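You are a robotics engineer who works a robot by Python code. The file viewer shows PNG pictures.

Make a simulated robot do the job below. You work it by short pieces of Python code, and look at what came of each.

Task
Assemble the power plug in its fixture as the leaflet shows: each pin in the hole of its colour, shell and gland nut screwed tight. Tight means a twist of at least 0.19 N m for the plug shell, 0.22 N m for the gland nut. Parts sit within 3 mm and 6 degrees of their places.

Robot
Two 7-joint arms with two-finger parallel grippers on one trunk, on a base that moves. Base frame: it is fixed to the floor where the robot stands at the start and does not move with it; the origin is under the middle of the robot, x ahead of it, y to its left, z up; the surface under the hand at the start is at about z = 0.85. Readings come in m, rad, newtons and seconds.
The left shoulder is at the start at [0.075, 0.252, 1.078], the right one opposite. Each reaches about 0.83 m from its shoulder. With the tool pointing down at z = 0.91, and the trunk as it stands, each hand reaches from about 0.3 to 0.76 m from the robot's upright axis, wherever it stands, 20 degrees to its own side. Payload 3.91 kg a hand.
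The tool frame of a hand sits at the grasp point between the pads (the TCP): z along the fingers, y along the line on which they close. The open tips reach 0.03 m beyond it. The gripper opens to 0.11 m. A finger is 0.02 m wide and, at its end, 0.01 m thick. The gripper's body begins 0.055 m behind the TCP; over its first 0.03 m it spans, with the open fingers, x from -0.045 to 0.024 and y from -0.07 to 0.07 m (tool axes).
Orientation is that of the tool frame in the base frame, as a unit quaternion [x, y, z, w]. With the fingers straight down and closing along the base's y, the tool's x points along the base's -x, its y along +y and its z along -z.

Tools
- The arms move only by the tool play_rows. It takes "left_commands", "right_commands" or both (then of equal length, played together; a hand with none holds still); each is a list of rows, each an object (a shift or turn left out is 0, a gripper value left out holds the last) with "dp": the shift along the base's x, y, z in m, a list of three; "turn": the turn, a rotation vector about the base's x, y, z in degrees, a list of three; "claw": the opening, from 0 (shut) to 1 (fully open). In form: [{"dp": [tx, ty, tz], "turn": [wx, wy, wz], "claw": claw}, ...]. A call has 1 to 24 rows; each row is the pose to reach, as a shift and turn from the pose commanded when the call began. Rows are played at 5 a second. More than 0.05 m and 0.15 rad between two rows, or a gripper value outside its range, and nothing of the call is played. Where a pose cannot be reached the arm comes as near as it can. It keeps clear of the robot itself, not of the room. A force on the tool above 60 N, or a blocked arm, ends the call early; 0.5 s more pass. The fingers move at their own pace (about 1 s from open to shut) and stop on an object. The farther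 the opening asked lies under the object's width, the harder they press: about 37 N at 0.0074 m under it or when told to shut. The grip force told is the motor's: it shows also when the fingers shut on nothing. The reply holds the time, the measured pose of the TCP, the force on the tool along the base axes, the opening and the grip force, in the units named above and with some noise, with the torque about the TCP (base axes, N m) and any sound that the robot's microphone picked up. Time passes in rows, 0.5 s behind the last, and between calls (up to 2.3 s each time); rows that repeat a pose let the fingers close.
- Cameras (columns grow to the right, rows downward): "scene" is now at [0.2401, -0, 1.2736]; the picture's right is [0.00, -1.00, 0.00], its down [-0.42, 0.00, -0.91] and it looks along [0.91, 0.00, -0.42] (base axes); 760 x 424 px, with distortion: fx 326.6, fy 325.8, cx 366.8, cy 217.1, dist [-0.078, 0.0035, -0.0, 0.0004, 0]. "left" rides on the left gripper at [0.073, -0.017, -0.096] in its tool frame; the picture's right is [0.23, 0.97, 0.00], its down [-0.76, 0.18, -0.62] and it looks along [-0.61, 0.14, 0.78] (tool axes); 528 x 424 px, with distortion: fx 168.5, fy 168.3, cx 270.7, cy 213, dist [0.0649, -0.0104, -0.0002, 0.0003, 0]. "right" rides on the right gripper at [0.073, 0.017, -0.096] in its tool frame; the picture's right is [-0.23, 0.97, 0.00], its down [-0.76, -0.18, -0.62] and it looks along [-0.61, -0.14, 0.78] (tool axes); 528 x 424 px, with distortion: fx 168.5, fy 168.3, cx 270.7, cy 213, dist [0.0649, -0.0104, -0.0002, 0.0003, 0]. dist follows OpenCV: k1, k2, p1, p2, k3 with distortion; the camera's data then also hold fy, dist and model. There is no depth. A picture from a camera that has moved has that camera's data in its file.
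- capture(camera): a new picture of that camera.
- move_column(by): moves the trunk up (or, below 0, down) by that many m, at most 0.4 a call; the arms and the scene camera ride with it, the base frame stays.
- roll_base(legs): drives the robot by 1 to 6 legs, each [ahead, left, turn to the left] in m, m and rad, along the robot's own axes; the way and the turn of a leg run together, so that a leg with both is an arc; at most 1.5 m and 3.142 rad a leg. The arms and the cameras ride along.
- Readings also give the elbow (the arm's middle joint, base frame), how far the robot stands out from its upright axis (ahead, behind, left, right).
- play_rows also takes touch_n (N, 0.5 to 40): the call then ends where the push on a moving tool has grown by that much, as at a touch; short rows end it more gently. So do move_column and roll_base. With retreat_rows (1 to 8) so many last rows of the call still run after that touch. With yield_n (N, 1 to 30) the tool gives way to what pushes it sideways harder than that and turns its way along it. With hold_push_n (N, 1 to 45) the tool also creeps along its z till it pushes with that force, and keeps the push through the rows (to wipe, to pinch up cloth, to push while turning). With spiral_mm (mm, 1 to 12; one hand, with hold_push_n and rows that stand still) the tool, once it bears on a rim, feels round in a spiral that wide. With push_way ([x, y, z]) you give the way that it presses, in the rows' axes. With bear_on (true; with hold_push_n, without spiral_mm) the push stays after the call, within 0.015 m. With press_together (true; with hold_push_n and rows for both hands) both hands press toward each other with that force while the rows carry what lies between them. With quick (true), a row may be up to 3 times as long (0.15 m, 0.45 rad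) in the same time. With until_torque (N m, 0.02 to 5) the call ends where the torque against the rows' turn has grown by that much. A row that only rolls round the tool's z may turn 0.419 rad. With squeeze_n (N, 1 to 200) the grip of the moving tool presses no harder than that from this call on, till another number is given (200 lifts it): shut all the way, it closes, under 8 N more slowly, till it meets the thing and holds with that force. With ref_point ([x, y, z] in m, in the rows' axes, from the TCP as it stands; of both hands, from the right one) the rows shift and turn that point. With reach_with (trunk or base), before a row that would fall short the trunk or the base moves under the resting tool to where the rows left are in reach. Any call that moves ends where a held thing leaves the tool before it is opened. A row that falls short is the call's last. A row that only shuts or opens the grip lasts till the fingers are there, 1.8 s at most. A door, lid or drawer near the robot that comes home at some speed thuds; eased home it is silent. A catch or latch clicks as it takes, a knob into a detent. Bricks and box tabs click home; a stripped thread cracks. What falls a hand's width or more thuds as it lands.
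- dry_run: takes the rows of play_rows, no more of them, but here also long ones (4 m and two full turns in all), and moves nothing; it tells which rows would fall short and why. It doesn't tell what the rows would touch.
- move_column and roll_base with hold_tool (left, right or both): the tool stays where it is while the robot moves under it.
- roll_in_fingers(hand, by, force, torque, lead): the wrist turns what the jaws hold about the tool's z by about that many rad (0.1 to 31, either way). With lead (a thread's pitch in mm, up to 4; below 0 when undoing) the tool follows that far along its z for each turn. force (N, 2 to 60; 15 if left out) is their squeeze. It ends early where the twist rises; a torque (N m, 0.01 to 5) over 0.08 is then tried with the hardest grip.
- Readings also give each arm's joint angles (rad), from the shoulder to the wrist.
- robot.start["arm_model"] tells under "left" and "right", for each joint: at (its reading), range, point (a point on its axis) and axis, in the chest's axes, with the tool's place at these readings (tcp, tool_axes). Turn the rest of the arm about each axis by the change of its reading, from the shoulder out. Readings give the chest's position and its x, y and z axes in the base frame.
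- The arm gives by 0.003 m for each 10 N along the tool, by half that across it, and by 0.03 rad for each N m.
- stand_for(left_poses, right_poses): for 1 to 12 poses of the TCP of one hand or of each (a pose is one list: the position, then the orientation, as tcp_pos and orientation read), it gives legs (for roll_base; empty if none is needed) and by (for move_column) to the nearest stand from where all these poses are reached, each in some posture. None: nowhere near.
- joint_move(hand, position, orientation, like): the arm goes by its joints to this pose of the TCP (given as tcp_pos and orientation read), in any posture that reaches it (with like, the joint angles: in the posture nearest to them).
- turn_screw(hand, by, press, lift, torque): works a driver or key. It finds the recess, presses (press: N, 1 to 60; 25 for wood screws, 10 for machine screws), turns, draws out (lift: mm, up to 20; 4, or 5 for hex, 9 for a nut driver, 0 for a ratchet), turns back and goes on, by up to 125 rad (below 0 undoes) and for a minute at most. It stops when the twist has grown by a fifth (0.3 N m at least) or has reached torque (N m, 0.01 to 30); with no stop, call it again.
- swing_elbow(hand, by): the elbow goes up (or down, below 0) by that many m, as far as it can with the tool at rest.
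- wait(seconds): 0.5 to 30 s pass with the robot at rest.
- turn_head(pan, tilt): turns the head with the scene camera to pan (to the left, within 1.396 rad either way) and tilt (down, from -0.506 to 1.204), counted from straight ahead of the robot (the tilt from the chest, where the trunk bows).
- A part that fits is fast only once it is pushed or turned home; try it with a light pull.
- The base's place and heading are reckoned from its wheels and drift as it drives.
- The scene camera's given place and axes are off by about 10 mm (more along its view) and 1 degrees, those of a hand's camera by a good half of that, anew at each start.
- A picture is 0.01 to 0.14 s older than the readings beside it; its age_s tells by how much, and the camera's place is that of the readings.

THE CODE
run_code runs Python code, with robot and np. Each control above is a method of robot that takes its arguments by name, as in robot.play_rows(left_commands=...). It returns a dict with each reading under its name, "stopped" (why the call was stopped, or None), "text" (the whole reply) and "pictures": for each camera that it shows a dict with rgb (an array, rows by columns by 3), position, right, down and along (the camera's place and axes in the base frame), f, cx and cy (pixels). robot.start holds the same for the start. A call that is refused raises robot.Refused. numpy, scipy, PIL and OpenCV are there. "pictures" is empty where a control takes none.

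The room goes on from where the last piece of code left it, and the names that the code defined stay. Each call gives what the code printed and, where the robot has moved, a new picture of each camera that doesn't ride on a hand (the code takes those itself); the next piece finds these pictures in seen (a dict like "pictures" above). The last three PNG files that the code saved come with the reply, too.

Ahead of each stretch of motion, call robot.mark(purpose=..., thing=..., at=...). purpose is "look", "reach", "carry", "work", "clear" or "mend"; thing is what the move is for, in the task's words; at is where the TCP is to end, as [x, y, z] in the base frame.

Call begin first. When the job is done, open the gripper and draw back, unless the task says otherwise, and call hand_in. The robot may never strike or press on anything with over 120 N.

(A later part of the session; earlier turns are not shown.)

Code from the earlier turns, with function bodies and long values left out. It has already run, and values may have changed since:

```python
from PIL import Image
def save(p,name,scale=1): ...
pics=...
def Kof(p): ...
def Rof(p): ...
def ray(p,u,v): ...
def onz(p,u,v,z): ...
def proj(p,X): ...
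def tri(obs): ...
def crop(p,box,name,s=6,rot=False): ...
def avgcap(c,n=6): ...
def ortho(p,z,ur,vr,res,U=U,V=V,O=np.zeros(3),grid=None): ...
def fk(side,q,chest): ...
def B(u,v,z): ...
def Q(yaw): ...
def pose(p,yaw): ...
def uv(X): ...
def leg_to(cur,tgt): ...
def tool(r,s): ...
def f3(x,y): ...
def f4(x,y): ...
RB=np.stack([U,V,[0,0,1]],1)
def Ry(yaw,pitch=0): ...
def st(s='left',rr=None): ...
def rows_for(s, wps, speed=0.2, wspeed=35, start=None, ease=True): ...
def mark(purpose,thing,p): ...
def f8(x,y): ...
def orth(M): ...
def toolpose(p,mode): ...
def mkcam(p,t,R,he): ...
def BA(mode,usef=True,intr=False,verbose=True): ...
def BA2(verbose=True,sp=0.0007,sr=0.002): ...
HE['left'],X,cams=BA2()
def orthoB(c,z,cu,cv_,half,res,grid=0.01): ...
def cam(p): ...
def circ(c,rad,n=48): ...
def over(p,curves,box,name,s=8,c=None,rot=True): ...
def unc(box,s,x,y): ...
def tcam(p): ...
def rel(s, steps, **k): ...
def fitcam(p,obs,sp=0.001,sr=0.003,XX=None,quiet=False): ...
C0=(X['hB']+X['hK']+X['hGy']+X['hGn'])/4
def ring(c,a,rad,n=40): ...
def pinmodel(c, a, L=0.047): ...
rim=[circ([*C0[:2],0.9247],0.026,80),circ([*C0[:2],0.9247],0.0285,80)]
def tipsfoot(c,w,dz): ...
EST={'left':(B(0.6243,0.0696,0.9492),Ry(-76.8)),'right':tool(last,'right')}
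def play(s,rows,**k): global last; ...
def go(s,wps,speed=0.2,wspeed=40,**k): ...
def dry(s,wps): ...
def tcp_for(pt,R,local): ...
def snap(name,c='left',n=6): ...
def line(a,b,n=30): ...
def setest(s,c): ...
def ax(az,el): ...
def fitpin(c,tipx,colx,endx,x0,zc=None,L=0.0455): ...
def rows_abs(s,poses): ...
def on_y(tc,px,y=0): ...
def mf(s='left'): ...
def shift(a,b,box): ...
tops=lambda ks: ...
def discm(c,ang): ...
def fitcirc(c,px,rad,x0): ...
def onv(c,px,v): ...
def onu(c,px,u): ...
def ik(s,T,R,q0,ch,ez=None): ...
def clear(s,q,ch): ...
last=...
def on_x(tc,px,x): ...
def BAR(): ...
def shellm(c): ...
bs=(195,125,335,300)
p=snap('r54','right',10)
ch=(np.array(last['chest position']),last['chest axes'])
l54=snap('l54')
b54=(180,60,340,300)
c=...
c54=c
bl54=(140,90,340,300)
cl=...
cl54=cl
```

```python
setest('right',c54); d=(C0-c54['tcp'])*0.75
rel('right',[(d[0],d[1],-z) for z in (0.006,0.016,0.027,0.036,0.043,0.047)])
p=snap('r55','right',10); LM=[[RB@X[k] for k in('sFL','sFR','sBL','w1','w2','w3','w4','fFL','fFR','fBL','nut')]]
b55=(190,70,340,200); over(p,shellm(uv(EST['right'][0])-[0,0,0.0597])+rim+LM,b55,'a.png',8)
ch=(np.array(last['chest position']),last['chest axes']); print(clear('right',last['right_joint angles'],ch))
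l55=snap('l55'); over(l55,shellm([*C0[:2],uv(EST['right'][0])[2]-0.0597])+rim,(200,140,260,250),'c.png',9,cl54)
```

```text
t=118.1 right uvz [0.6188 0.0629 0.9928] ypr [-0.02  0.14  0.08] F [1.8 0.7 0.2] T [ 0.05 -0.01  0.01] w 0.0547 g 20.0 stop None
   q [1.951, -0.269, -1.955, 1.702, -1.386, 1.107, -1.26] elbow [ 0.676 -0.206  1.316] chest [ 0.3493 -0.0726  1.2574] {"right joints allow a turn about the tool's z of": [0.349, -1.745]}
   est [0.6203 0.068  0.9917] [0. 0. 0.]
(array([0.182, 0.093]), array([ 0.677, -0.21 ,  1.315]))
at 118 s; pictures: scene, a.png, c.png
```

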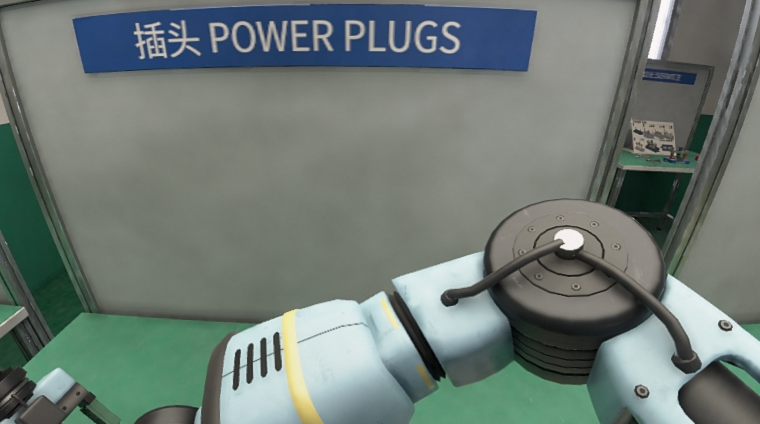

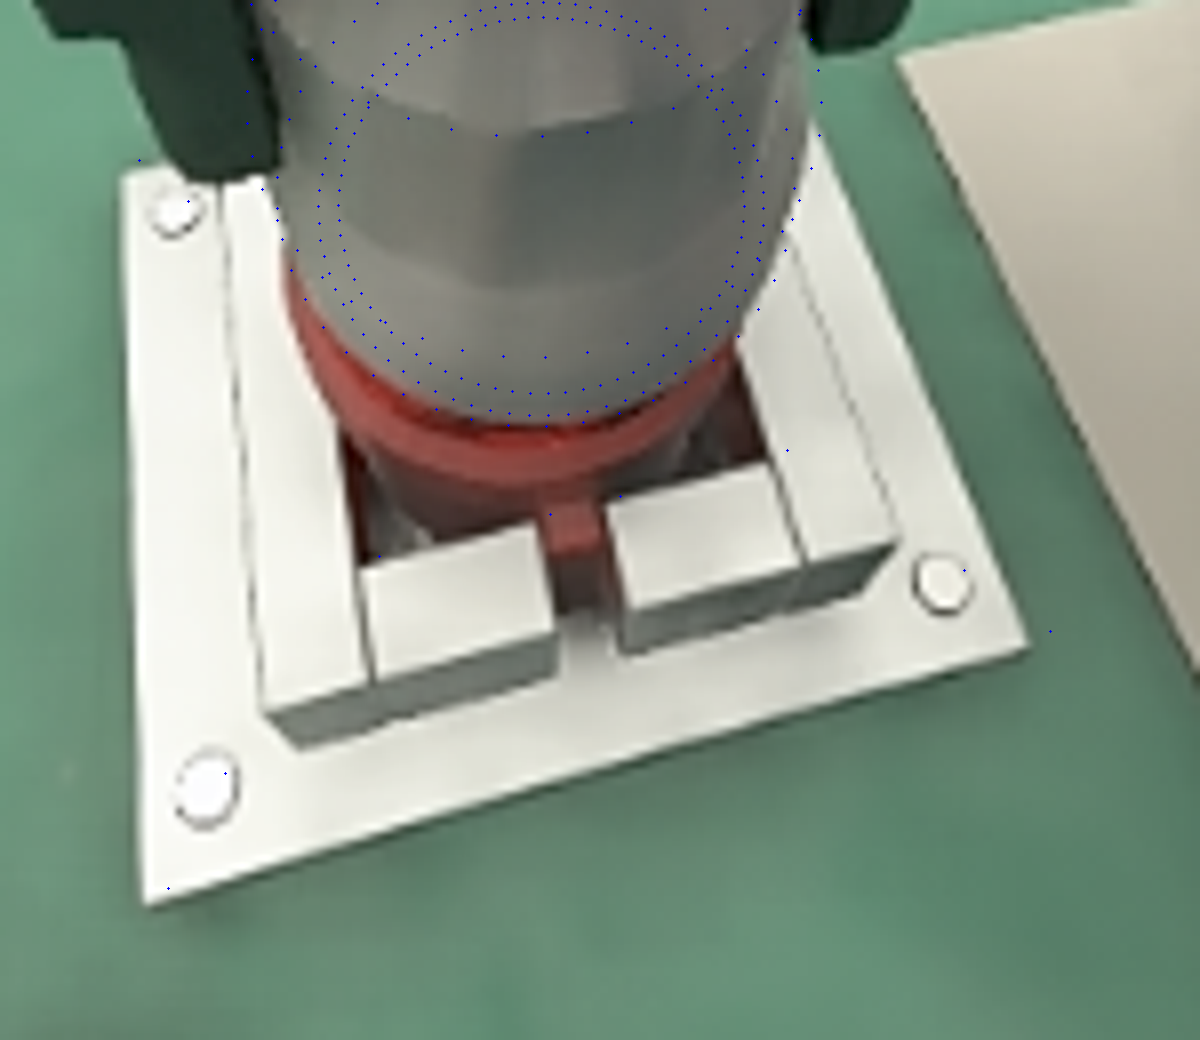

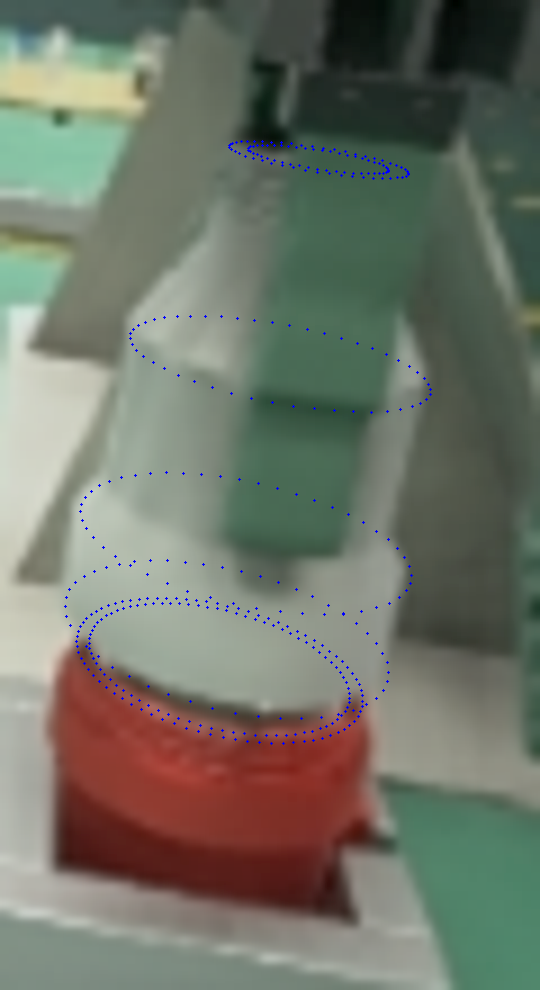

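```python
o55={k:unc(b55,8,*v) for k,v in dict(sFL=(206,788),sFR=(941,583),sBL=(175,212),w1=(363,570),w2=(534,525),w3=(605,507),w4=(766,464),fFL=(146,905),fFR=(1029,644),fBL=(121,176)).items()}
c=c55=fitcam(p,o55,0.003,0.002)
setest('right',c); d=(C0-c['tcp'])*0.75; print(d)
rel('right',[(d[0],d[1],-z) for z in (0.001,0.003,0.005,0.007,0.009,0.011,0.013,0.015)],touch_n=4)
p=snap('r56','right',10); over(p,shellm(uv(EST['right'][0])-[0,0,0.0597])+rim+LM,b55,'a.png',8)
l56=snap('l56'); over(l56,shellm([*C0[:2],uv(EST['right'][0])[2]-0.0597]),(200,140,260,250),'c.png',9,cl54)
```

```text
fit d [ 0.0004 -0.0025  0.002  -0.0033 -0.0014 -0.0018] res px [-0.1  0.1 -0.5  0.1  0.2 -0.2  0.4 -0.   0.4 -0.4  0.5 -0.4 -0.2  0.1 -0.4  0.2 -0.1  0.2 -0.4  0.5] true tcp [0.6207 0.0654 0.9937]
[-0.0004  0.0015 -0.0585]
t=119.8 right uvz [0.6178 0.0653 0.9863] ypr [-0.02  0.14  0.08] F [ 0.5  1.3 -1. ] T [ 0.02 -0.04  0.01] w 0.0547 g 19.8 stop stopped in row 6 (right hand): the force on the tool changed by as much as was asked; the commanded pose now lies on the row's line, as far along as the tool got
   q [1.939, -0.279, -1.965, 1.691, -1.396, 1.101, -1.257] elbow [ 0.676 -0.205  1.31 ] chest [ 0.3493 -0.0726  1.2573] {"right joints allow a turn about the tool's z of": [0.524, -1.745], 'stopped in row 6 (right hand)': "the force on the tool changed by as much as was asked; the commanded pose now lies on the row's line, as far along as the tool got"}
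   est [0.6203 0.0669 0.9863] [0. 0. 0.]
at 120 s; pictures: scene, a.png, c.png
```

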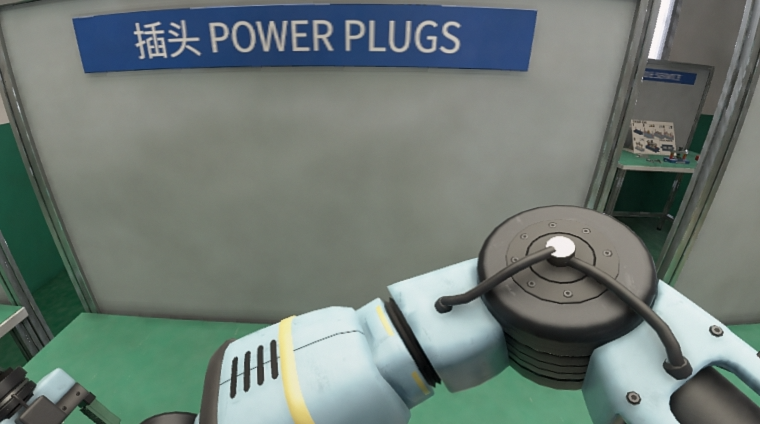

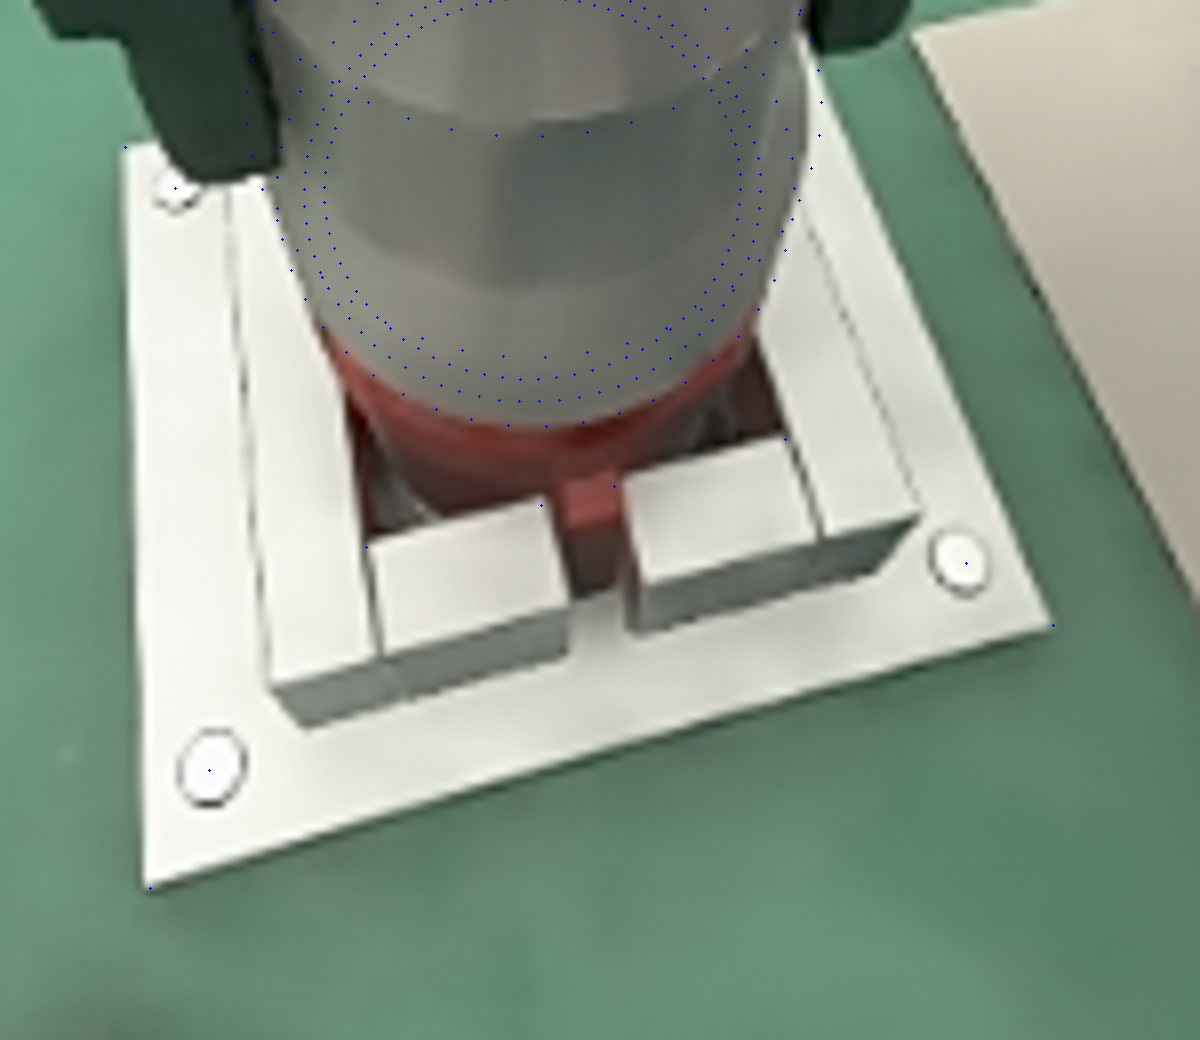

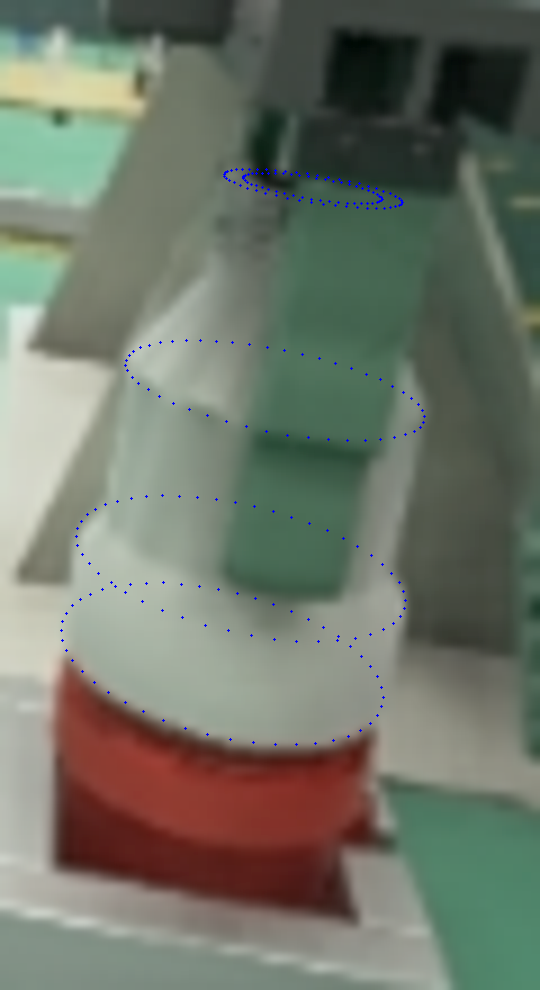

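```python
ims=[]
for n in('r55','r56'):
    over(pics[n],shellm(uv(pics[n]['r']['right_tcp_pos'])-[0,0,0.0597]),(225,125,325,280),'t.png',7); ims.append(np.array(Image.open('t.png')))
Image.fromarray(np.hstack(ims)).save('t.png')
print(shift(pics['r55'],pics['r56'],(245,222,305,255)),shift(pics['r55'],pics['r56'],(255,175,295,195)))
o56={k:unc(b55,8,*v) for k,v in dict(sFL=(212,766),sFR=(959,562),w1=(370,542),w2=(547,497),w3=(621,478),w4=(785,437),fFL=(146,888),fFR=(1050,622),fBL=(123,149)).items()}
c56=fitcam(p,o56,0.002,0.002)
```

```text
(array([-0.1687,  0.4891]), 0.9604717943264657) (array([0.0524, 0.3833]), 0.9890606583450867)
fit d [-0.0007  0.0006  0.0002 -0.0046 -0.0016 -0.0017] res px [ 0.2 -0.  -0.7  0.3  0.3 -0.1  0.5 -0.5  0.8 -0.5 -0.   0.2 -0.7  0.4 -0.2  0.1 -0.3  0.4] true tcp [0.6196 0.0675 0.9865]
at 120 s; pictures: t.png
```

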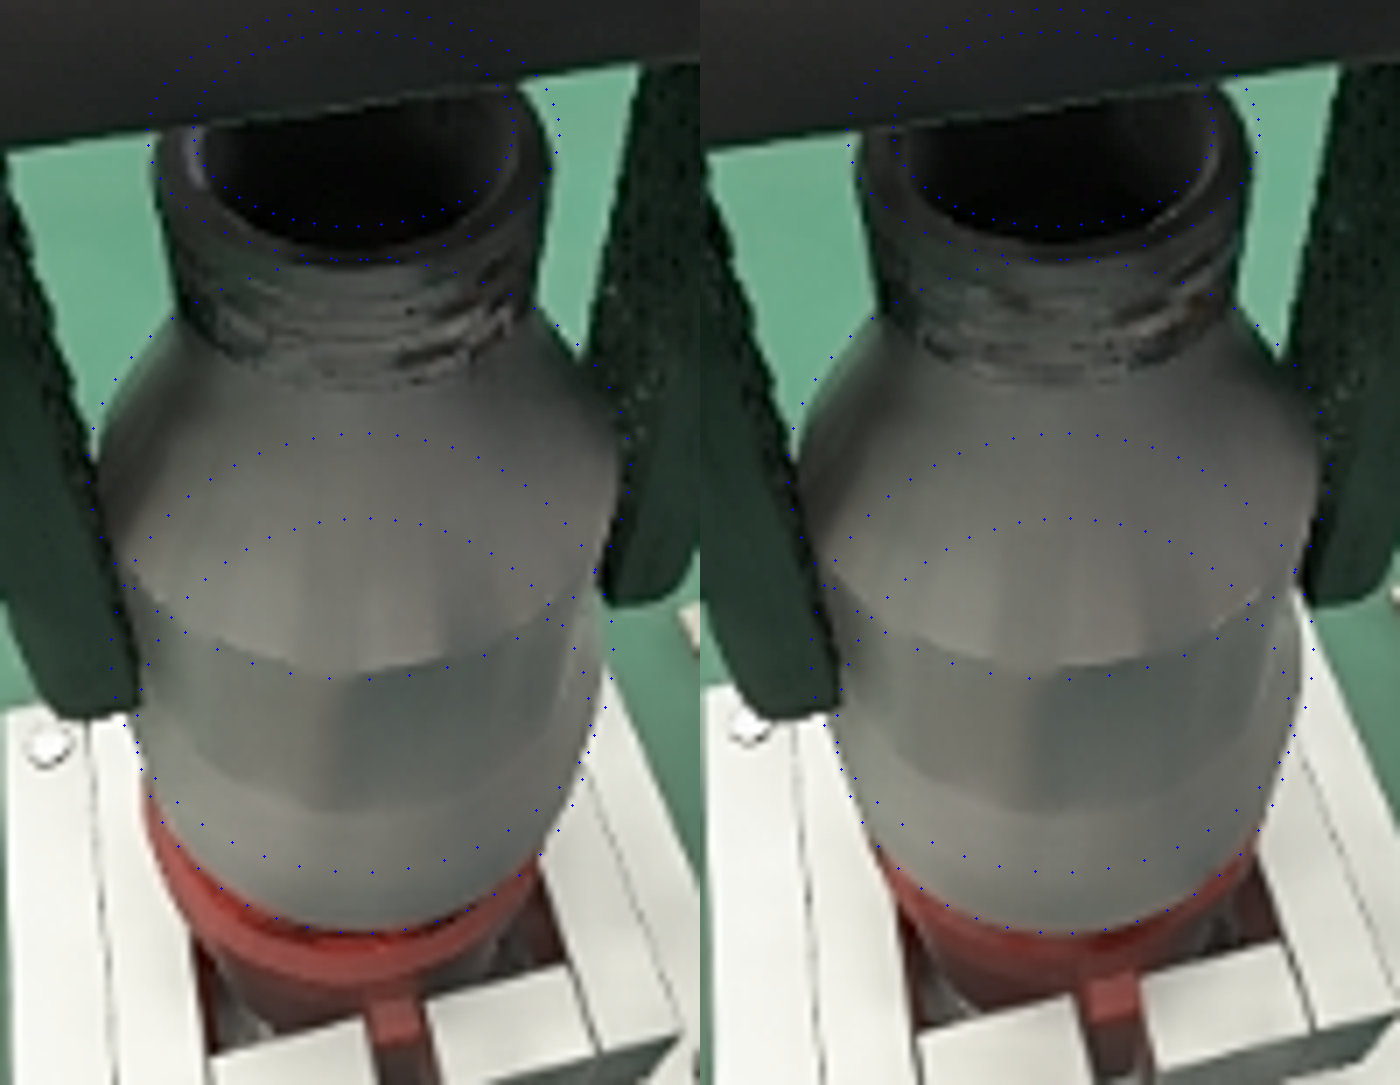

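```python
rows=[{'turn':[0,0,-8.0*i]} for i in range(1,25)]
print(robot.dry_run(right_commands=rows)['text'])
print([k for k in last if 'allow' in k],[last[k] for k in last if 'allow' in k])
ch=(np.array(last['chest position']),last['chest axes'])
print(fk('right',last['right_joint angles'],ch)[0]@RB); print(fk('left',last['left_joint angles'],ch)[0]@RB)
crop(p,(0,0,528,424),'a.png',2,True)
```

```text
every row is in reach
["right joints allow a turn about the tool's z of"] [[0.524, -1.745]]
[[ 0.3687 -0.2547  1.2543]
 [ 0.3686 -0.3247  1.2543]
 [ 0.4623 -0.2974  1.275 ]
 [ 0.6762 -0.2071  1.3103]
 [ 0.6765 -0.1122  1.2706]
 [ 0.6191  0.0651  1.1763]
 [ 0.6191  0.0652  1.1213]
 [ 0.6189  0.0653  0.9863]]
[[0.3694 0.1093 1.2543]
 [0.3695 0.1793 1.2543]
 [0.3757 0.2788 1.249 ]
 [0.4194 0.509  1.2318]
 [0.516  0.4768 1.218 ]
 [0.6854 0.3565 1.1966]
 [0.6826 0.3252 1.1515]
 [0.6755 0.2485 1.0406]]
at 120 s; pictures: scene, a.png
```

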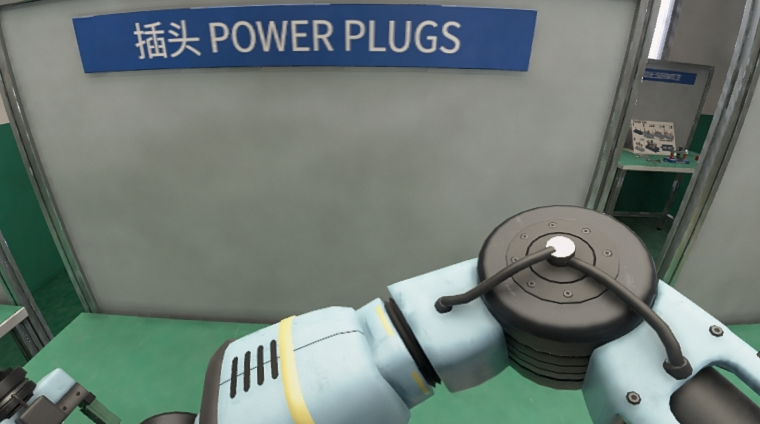

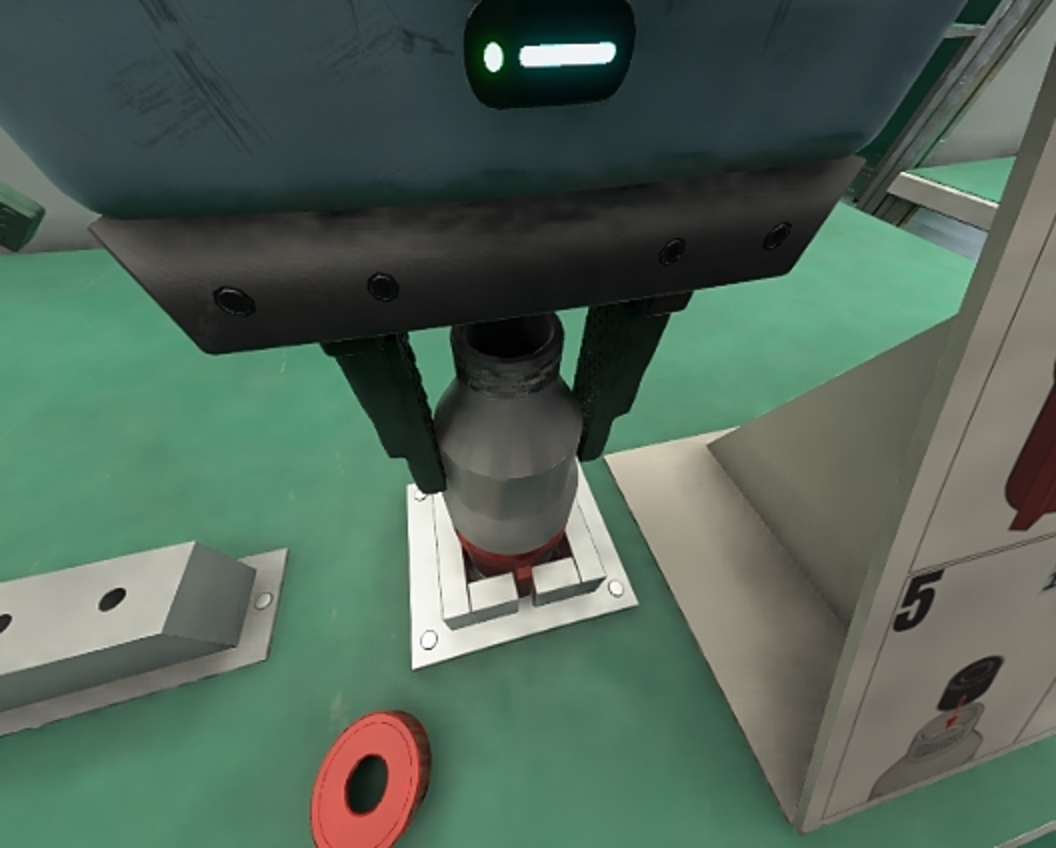

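```python
setest('right',c56)
mark('work','plug shell',(0.6201,0.0674,0.976))
rows=[{'turn':[0,0,-a]} for a in (4,12,22,34,46,58,70,82,90)]
try:
    play('right',rows,hold_push_n=5,until_torque=0.25,squeeze_n=14)
except robot.Refused as e: print('refused',e)
ch=(np.array(last['chest position']),last['chest axes']); print(clear('right',last['right_joint angles'],ch))
p=snap('r57','right'); crop(p,(150,60,400,300),'a.png',4,True)
l57=snap('l57'); over(l57,shellm([*C0[:2],0.9157]),(200,140,260,250),'c.png',9,cl54)
```

```text
t=122.1 right uvz [0.6201 0.0651 0.9857] ypr [-89.9    0.2    0.12] F [-0.3  1.8  3.5] T [0.05 0.05 0.08] w 0.055 g 15.4 stop None
   q [1.979, -0.297, -1.997, 1.689, -1.356, 1.051, 0.302] elbow [ 0.672 -0.202  1.318] chest [ 0.349  -0.0724  1.2576] {"right joints allow a turn about the tool's z of": [0.0, -3.316]}
   est [0.6201 0.0651 0.9857] [-89.9    0.2    0.12]
(array([0.188, 0.09 ]), array([ 0.672, -0.202,  1.322]))
at 122 s; pictures: scene, a.png, c.png
```

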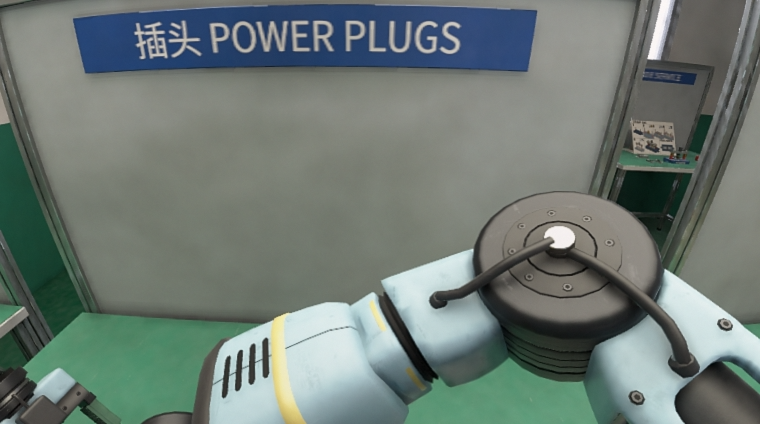

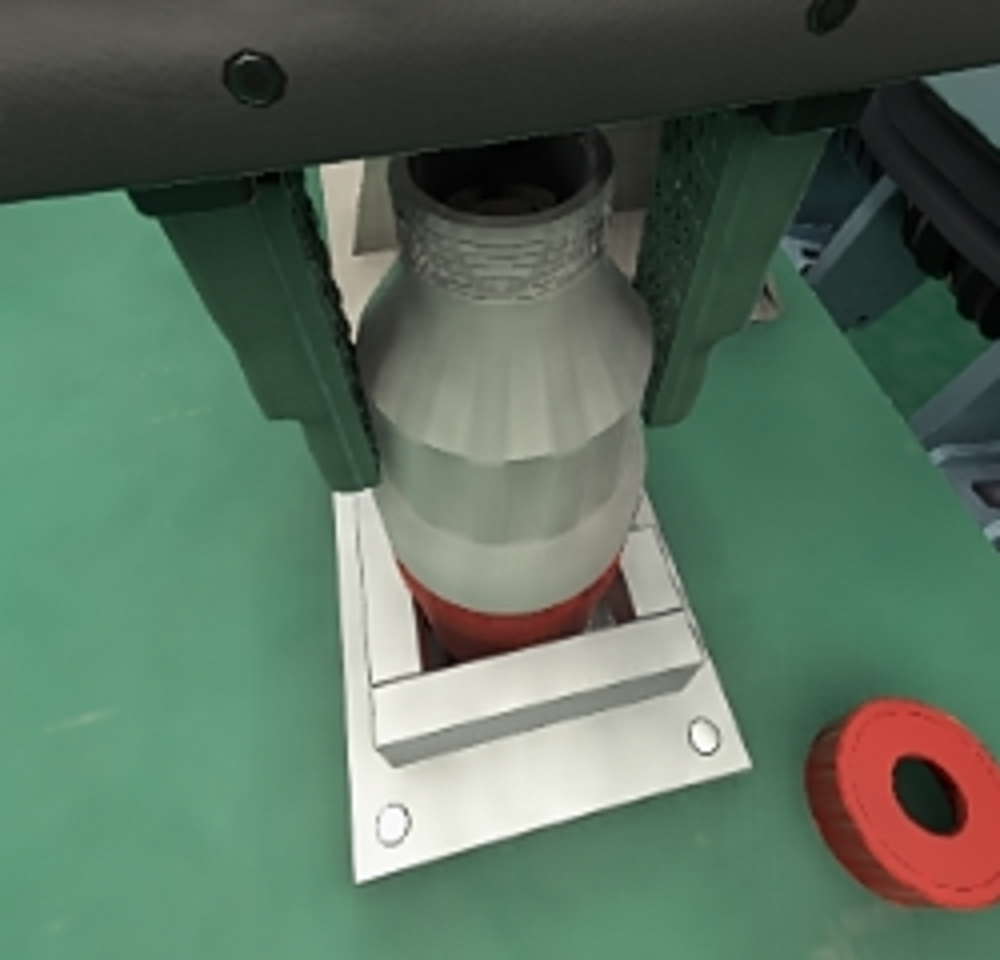

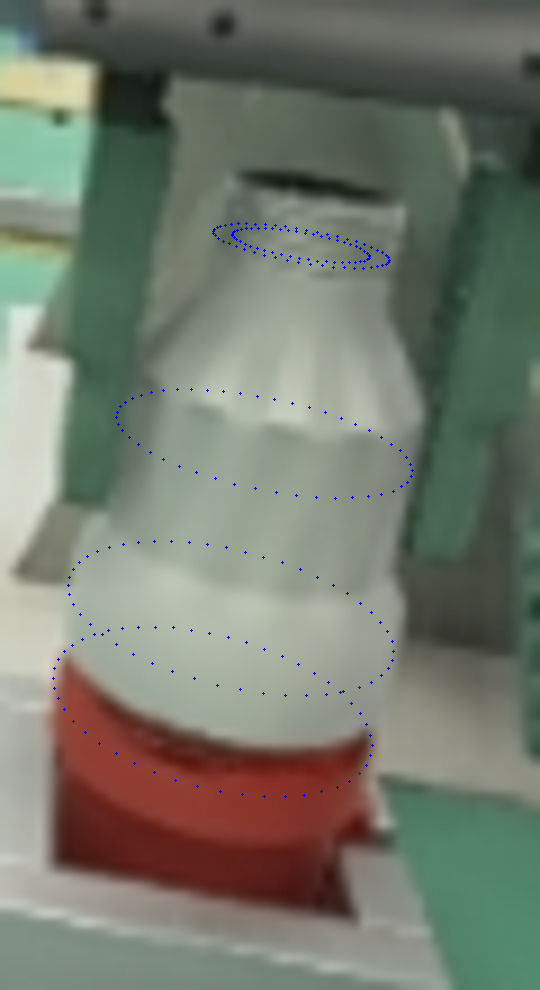

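```python
rows=[{'turn':[0,0,-a]} for a in (6,18,32,46,60,74,88,100)]
t=robot.dry_run(right_commands=rows)['text']; print(t)
if 'every row' in t: play('right',rows,hold_push_n=5,until_torque=0.25)
ch=(np.array(last['chest position']),last['chest axes']); print(clear('right',last['right_joint angles'],ch))
p=snap('r58','right'); crop(p,(100,60,528,330),'a.png',3,True)
l58=snap('l58')
def side(names,box=(205,140,265,250),s=8,extra=None):
    ims=[]
    for n in names:
        over(pics[n],extra or [circ([*C0[:2],0.9157],0.032,60)],box,'t.png',s,cl54); ims.append(np.array(Image.open('t.png')))
    Image.fromarray(np.hstack(ims)).save('t.png')
side(['l56','l57','l58'])
```

```text
every row is in reach
t=124.1 right uvz [0.6179 0.0656 0.986 ] ypr [169.83   0.18  -0.18] F [1.4 2.  3.4] T [ 0.23 -0.06  0.05] w 0.055 g 15.0 stop None
   q [2.005, -0.307, -2.014, 1.693, -1.337, 1.025, 2.051] elbow [ 0.667 -0.198  1.328] chest [ 0.3497 -0.0724  1.257 ] {"right joints allow a turn about the tool's z of": [0.0, -5.061]}
   est [0.6179 0.0656 0.986 ] [169.83   0.18  -0.18]
(array([0.192, 0.09 ]), array([ 0.67 , -0.199,  1.327]))
at 124 s; pictures: scene, a.png, t.png
```

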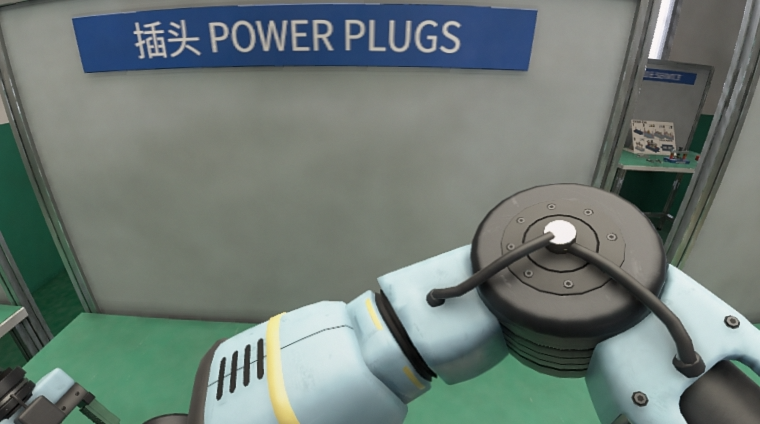

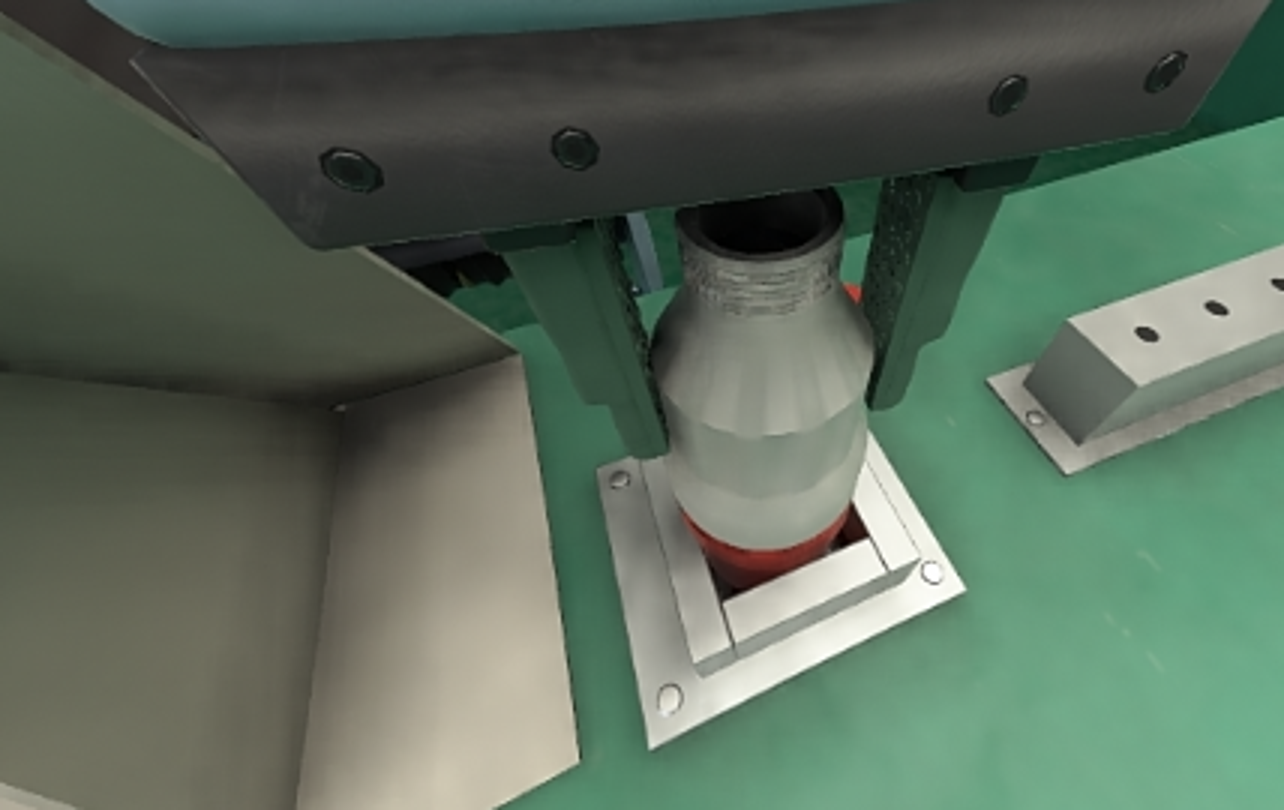

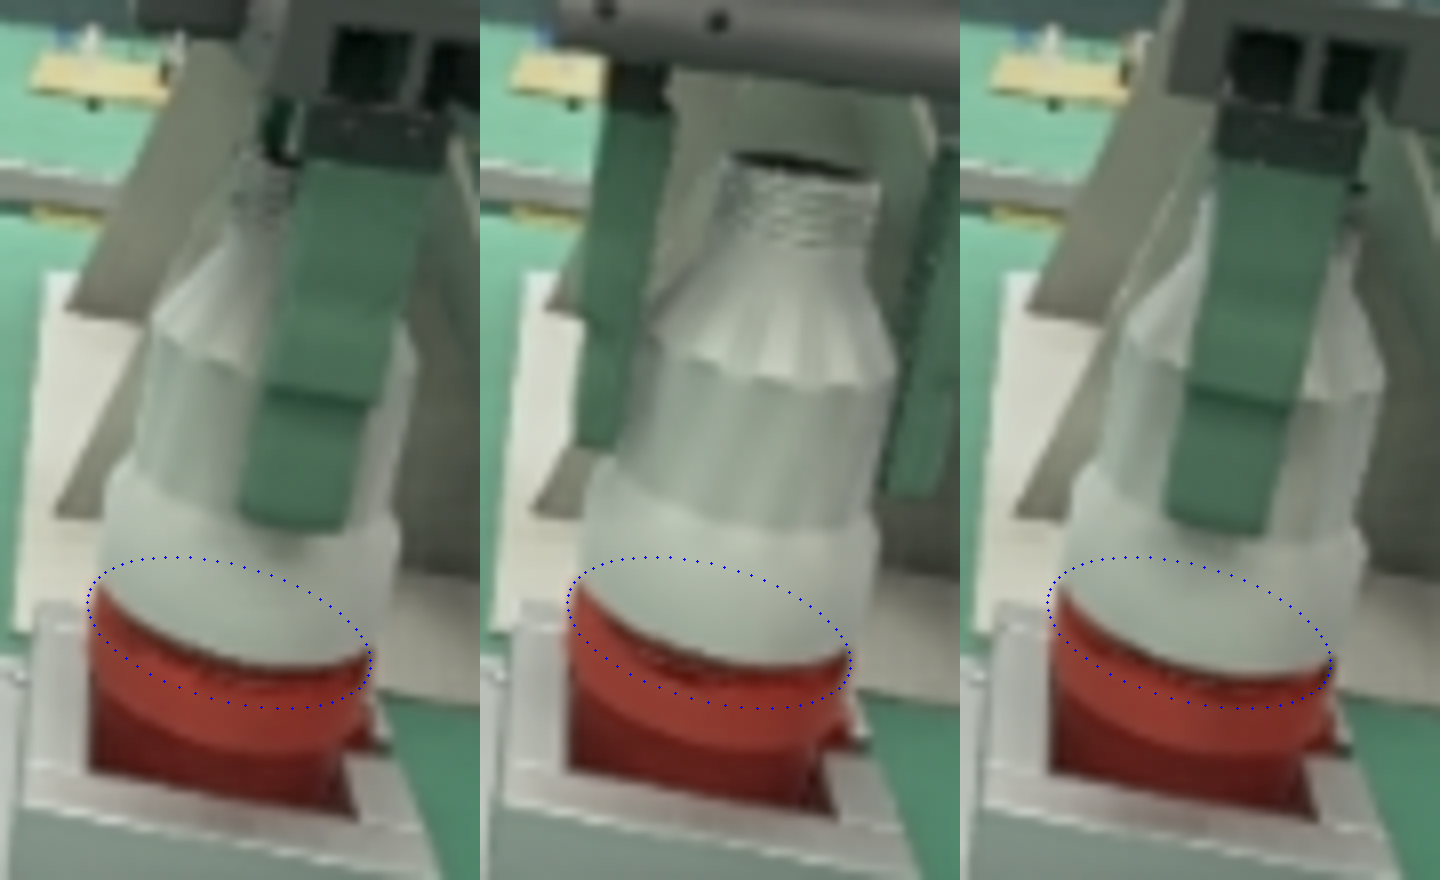

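```python
def back(s,ang,claw,d=(0,0,0.001),close=True):
    n=int(np.ceil(abs(ang)/21))+1; w=np.ones(n); w[0]=w[-1]=0.5; A=np.cumsum(w)/w.sum()*ang
    dp=[float(x) for x in B(*d)]
    rows=[{'dp':dp},{'dp':dp,'claw':claw}]+[{'dp':dp,'turn':[0,0,float(a)],'claw':claw} for a in A]
    if close: rows.append(dict(rows[-1],claw=0.0))
    return play(s,rows)
def stroke(s,ang,step=14,push=5,tq=0.25,**k):
    n=int(np.ceil(abs(ang)/step))+1; w=np.ones(n); w[0]=w[-1]=0.5; A=np.cumsum(w)/w.sum()*ang
    return play(s,[{'turn':[0,0,-float(a)]} for a in A],hold_push_n=push,until_torque=tq,**k)
back('right',190,0.61,(0,0.0003,0.0012),close=False)
p=snap('r59','right'); l59=snap('l59'); side(['l56','l58','l59'])
over(p,shellm(uv(EST['right'][0])-[0,0,0.0597])+LM,b54,'a.png',5)
```

```text
t=127.2 right uvz [0.619  0.0653 0.985 ] ypr [ 0.46 -0.22  0.05] F [ 0.1 -0.   0. ] T [-0.   -0.01  0.01] w 0.0669 g 0.1 stop None
   q [1.834, -0.243, -1.888, 1.695, -1.506, 1.216, -1.241] elbow [ 0.685 -0.216  1.279] chest [ 0.3497 -0.0726  1.257 ] {"right joints allow a turn about the tool's z of": [3.316, -1.745]}
   est [0.6179 0.0659 0.9872] [-0.17  0.18 -0.18]
at 127 s; pictures: scene, t.png, a.png
```

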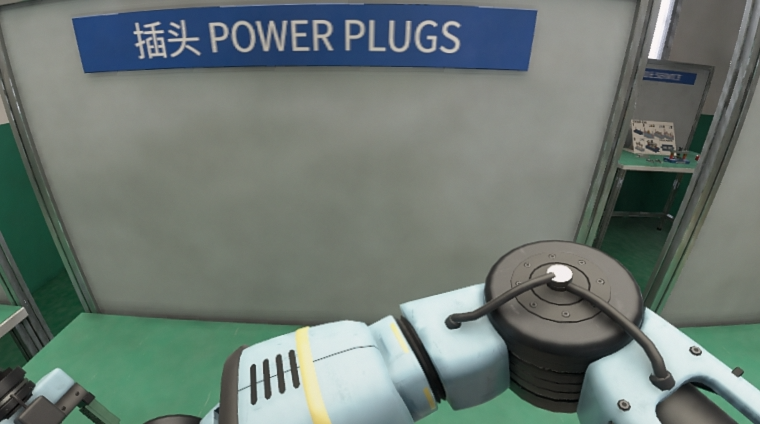

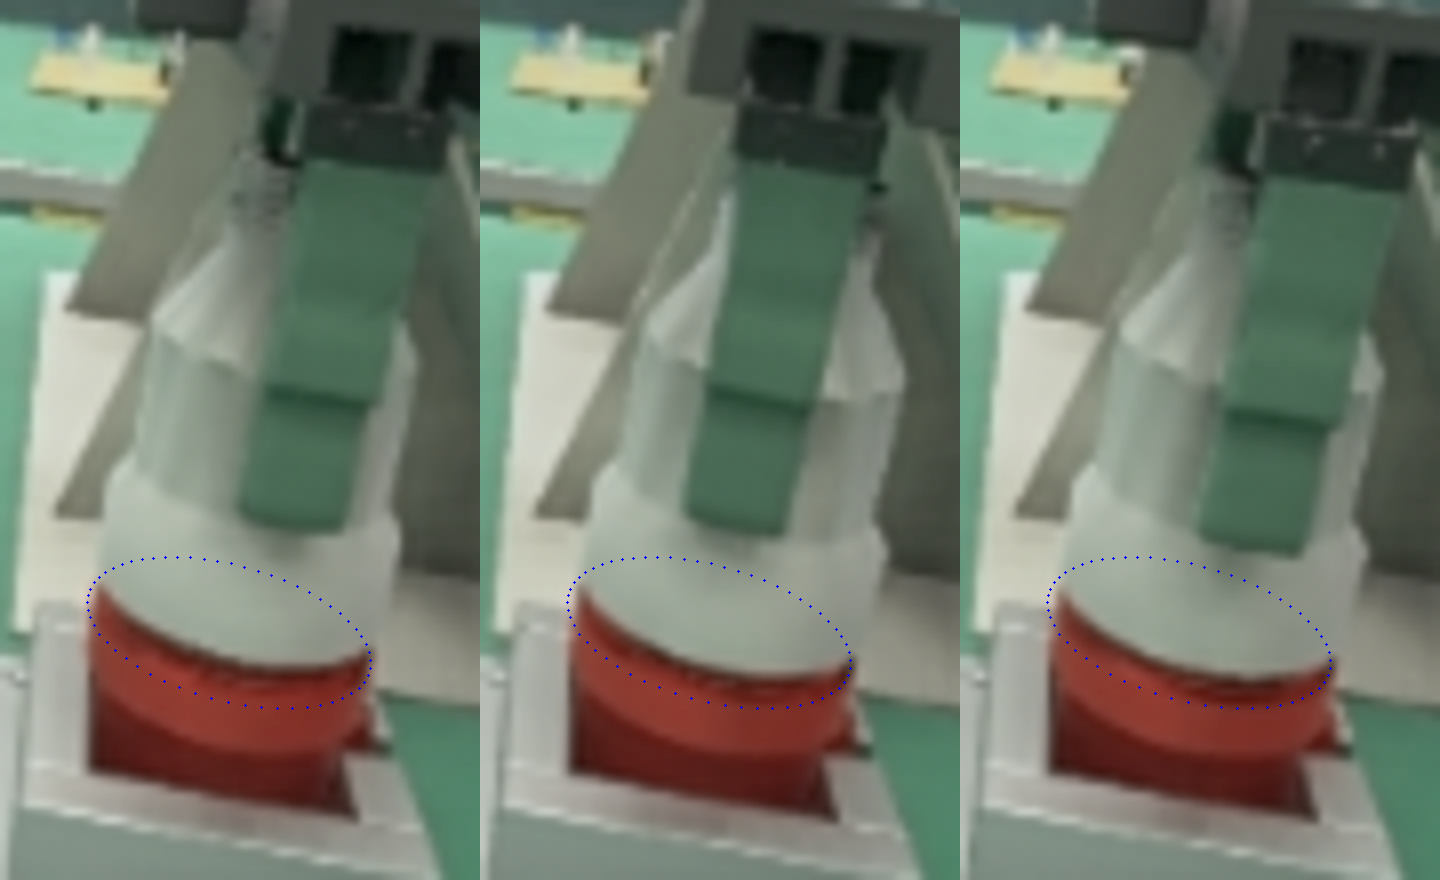

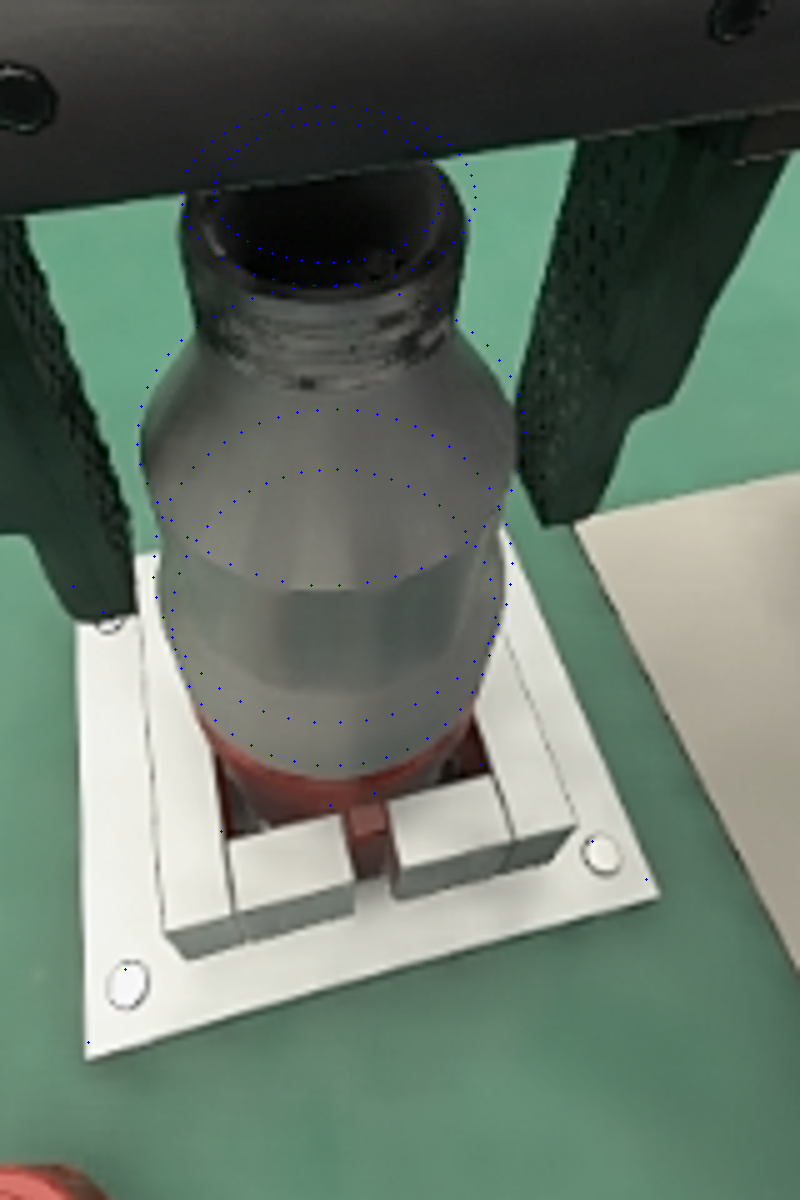

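```python
def cl_(): print('clear',clear('right',last['right_joint angles'],(np.array(last['chest position']),last['chest axes'])))
cl_()
rel('right',[(-0.0007,0.0002,0),(-0.0007,0.0002,0,0,0)])
stroke('right',190,15); cl_()
l60=snap('l60'); side(['l56','l58','l60'])
```

```text
clear (array([0.154, 0.081]), array([ 0.685, -0.218,  1.279]))
t=129.1 right uvz [0.6182 0.0651 0.9846] ypr [-0.02 -0.17  0.28] F [-0.4  1.2  0.1] T [-0.07  0.04  0.01] w 0.0536 g 10.5 stop None
   q [1.833, -0.243, -1.888, 1.696, -1.506, 1.215, -1.234] elbow [ 0.688 -0.217  1.28 ] chest [ 0.3497 -0.0726  1.257 ] {"right joints allow a turn about the tool's z of": [3.316, -1.745]}
   est [0.6172 0.0661 0.9872] [-0.17  0.18 -0.18]
t=132.3 right uvz [0.6188 0.0661 0.9831] ypr [169.82   0.25  -0.33] F [1.9 1.6 4.4] T [0.01 0.   0.03] w 0.0536 g 11.0 stop None
   q [1.89, -0.262, -1.937, 1.698, -1.457, 1.143, 2.08] elbow [ 0.681 -0.213  1.297] chest [ 0.3498 -0.0725  1.257 ] {"right joints allow a turn about the tool's z of": [0.873, -5.061]}
   est [0.6188 0.0661 0.9831] [169.82   0.25  -0.33]
clear (array([0.167, 0.082]), array([ 0.681, -0.212,  1.295]))
at 132 s; pictures: scene, t.png
```

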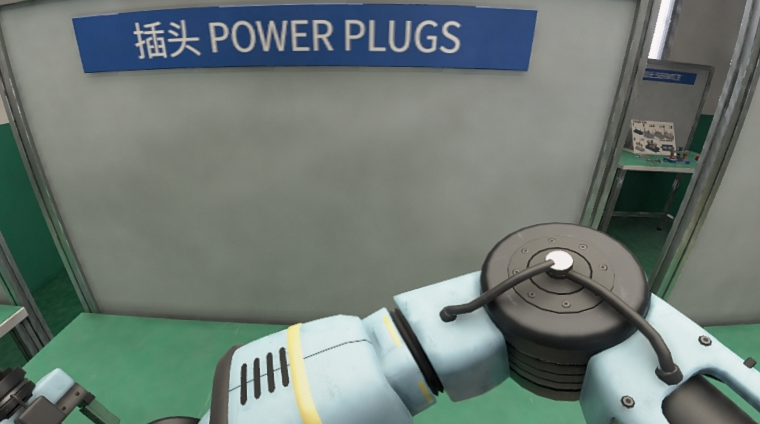

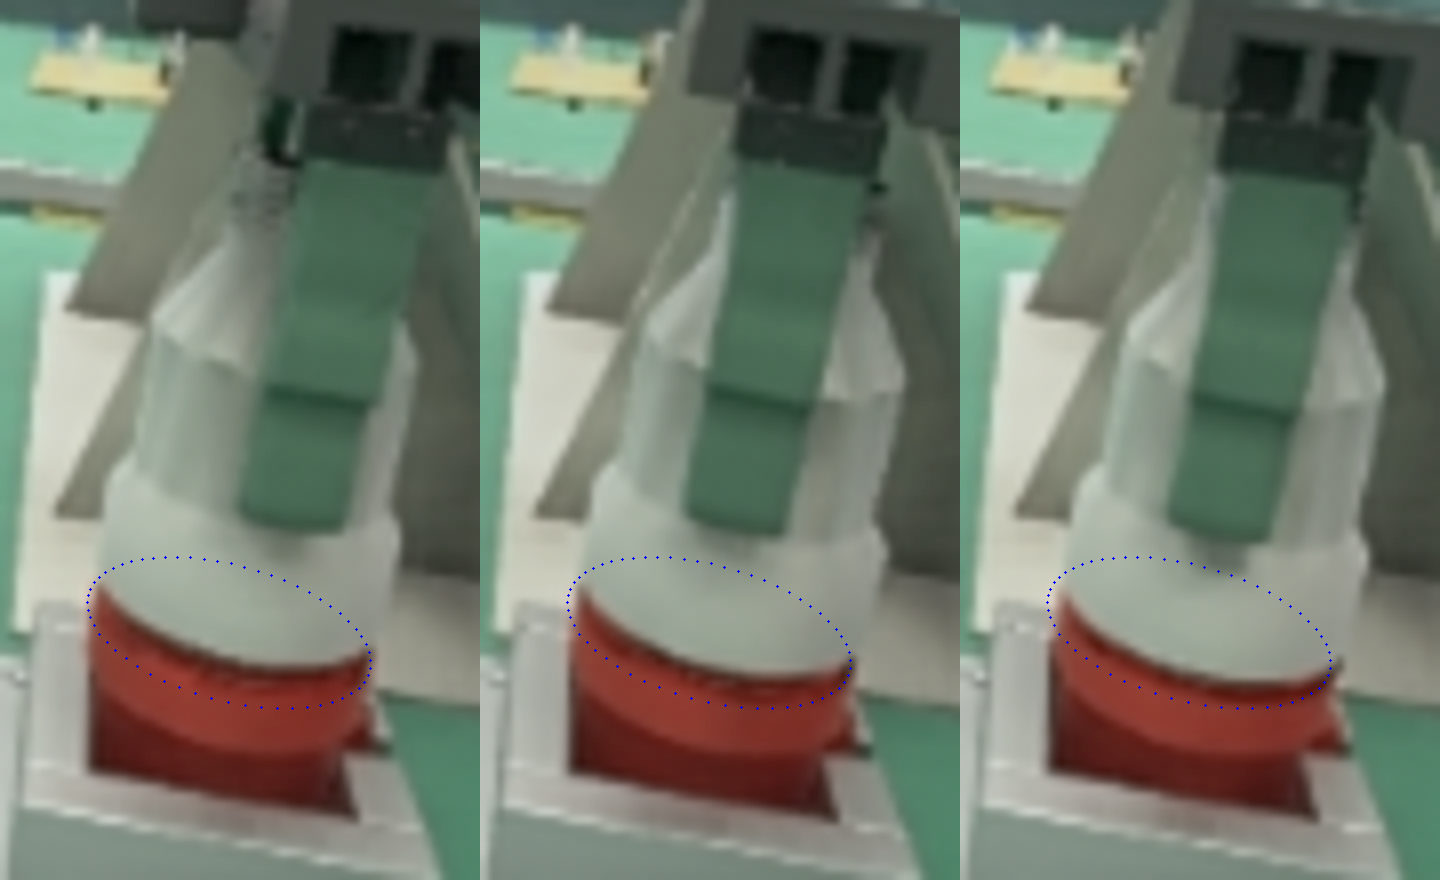

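```python
back('right',190,0.6,(0.0002,0.0002,0.0016)); cl_()
stroke('right',190,15,tq=0.2); cl_()
l61=snap('l61'); side(['l58','l60','l61'])
```

```text
t=137.1 right uvz [0.6169 0.0673 0.9829] ypr [0.09 0.06 0.22] F [ 0.4  0.8 -0.9] T [ 0.06 -0.    0.  ] w 0.0552 g 11.2 stop None
   q [1.789, -0.234, -1.869, 1.688, -1.536, 1.246, -1.239] elbow [ 0.684 -0.221  1.272] chest [ 0.3481 -0.0723  1.2574] {"right joints allow a turn about the tool's z of": [4.189, -1.745]}
   est [0.619  0.0663 0.9847] [-0.18  0.25 -0.33]
clear (array([0.146, 0.077]), array([ 0.685, -0.22 ,  1.268]))
t=140.8 right uvz [0.6184 0.0673 0.9821] ypr [169.93   0.11  -0.04] F [ 0.4 -0.1  2.1] T [-0.01  0.04 -0.01] w 0.0552 g 10.8 stop None
   q [1.801, -0.239, -1.883, 1.686, -1.527, 1.232, 2.08] elbow [ 0.683 -0.219  1.274] chest [ 0.3481 -0.0723  1.2574] {"right joints allow a turn about the tool's z of": [0.873, -5.061]}
   est [0.6184 0.0673 0.9821] [169.93   0.11  -0.04]
clear (array([0.148, 0.076]), array([ 0.684, -0.219,  1.271]))
at 141 s; pictures: scene, t.png
```

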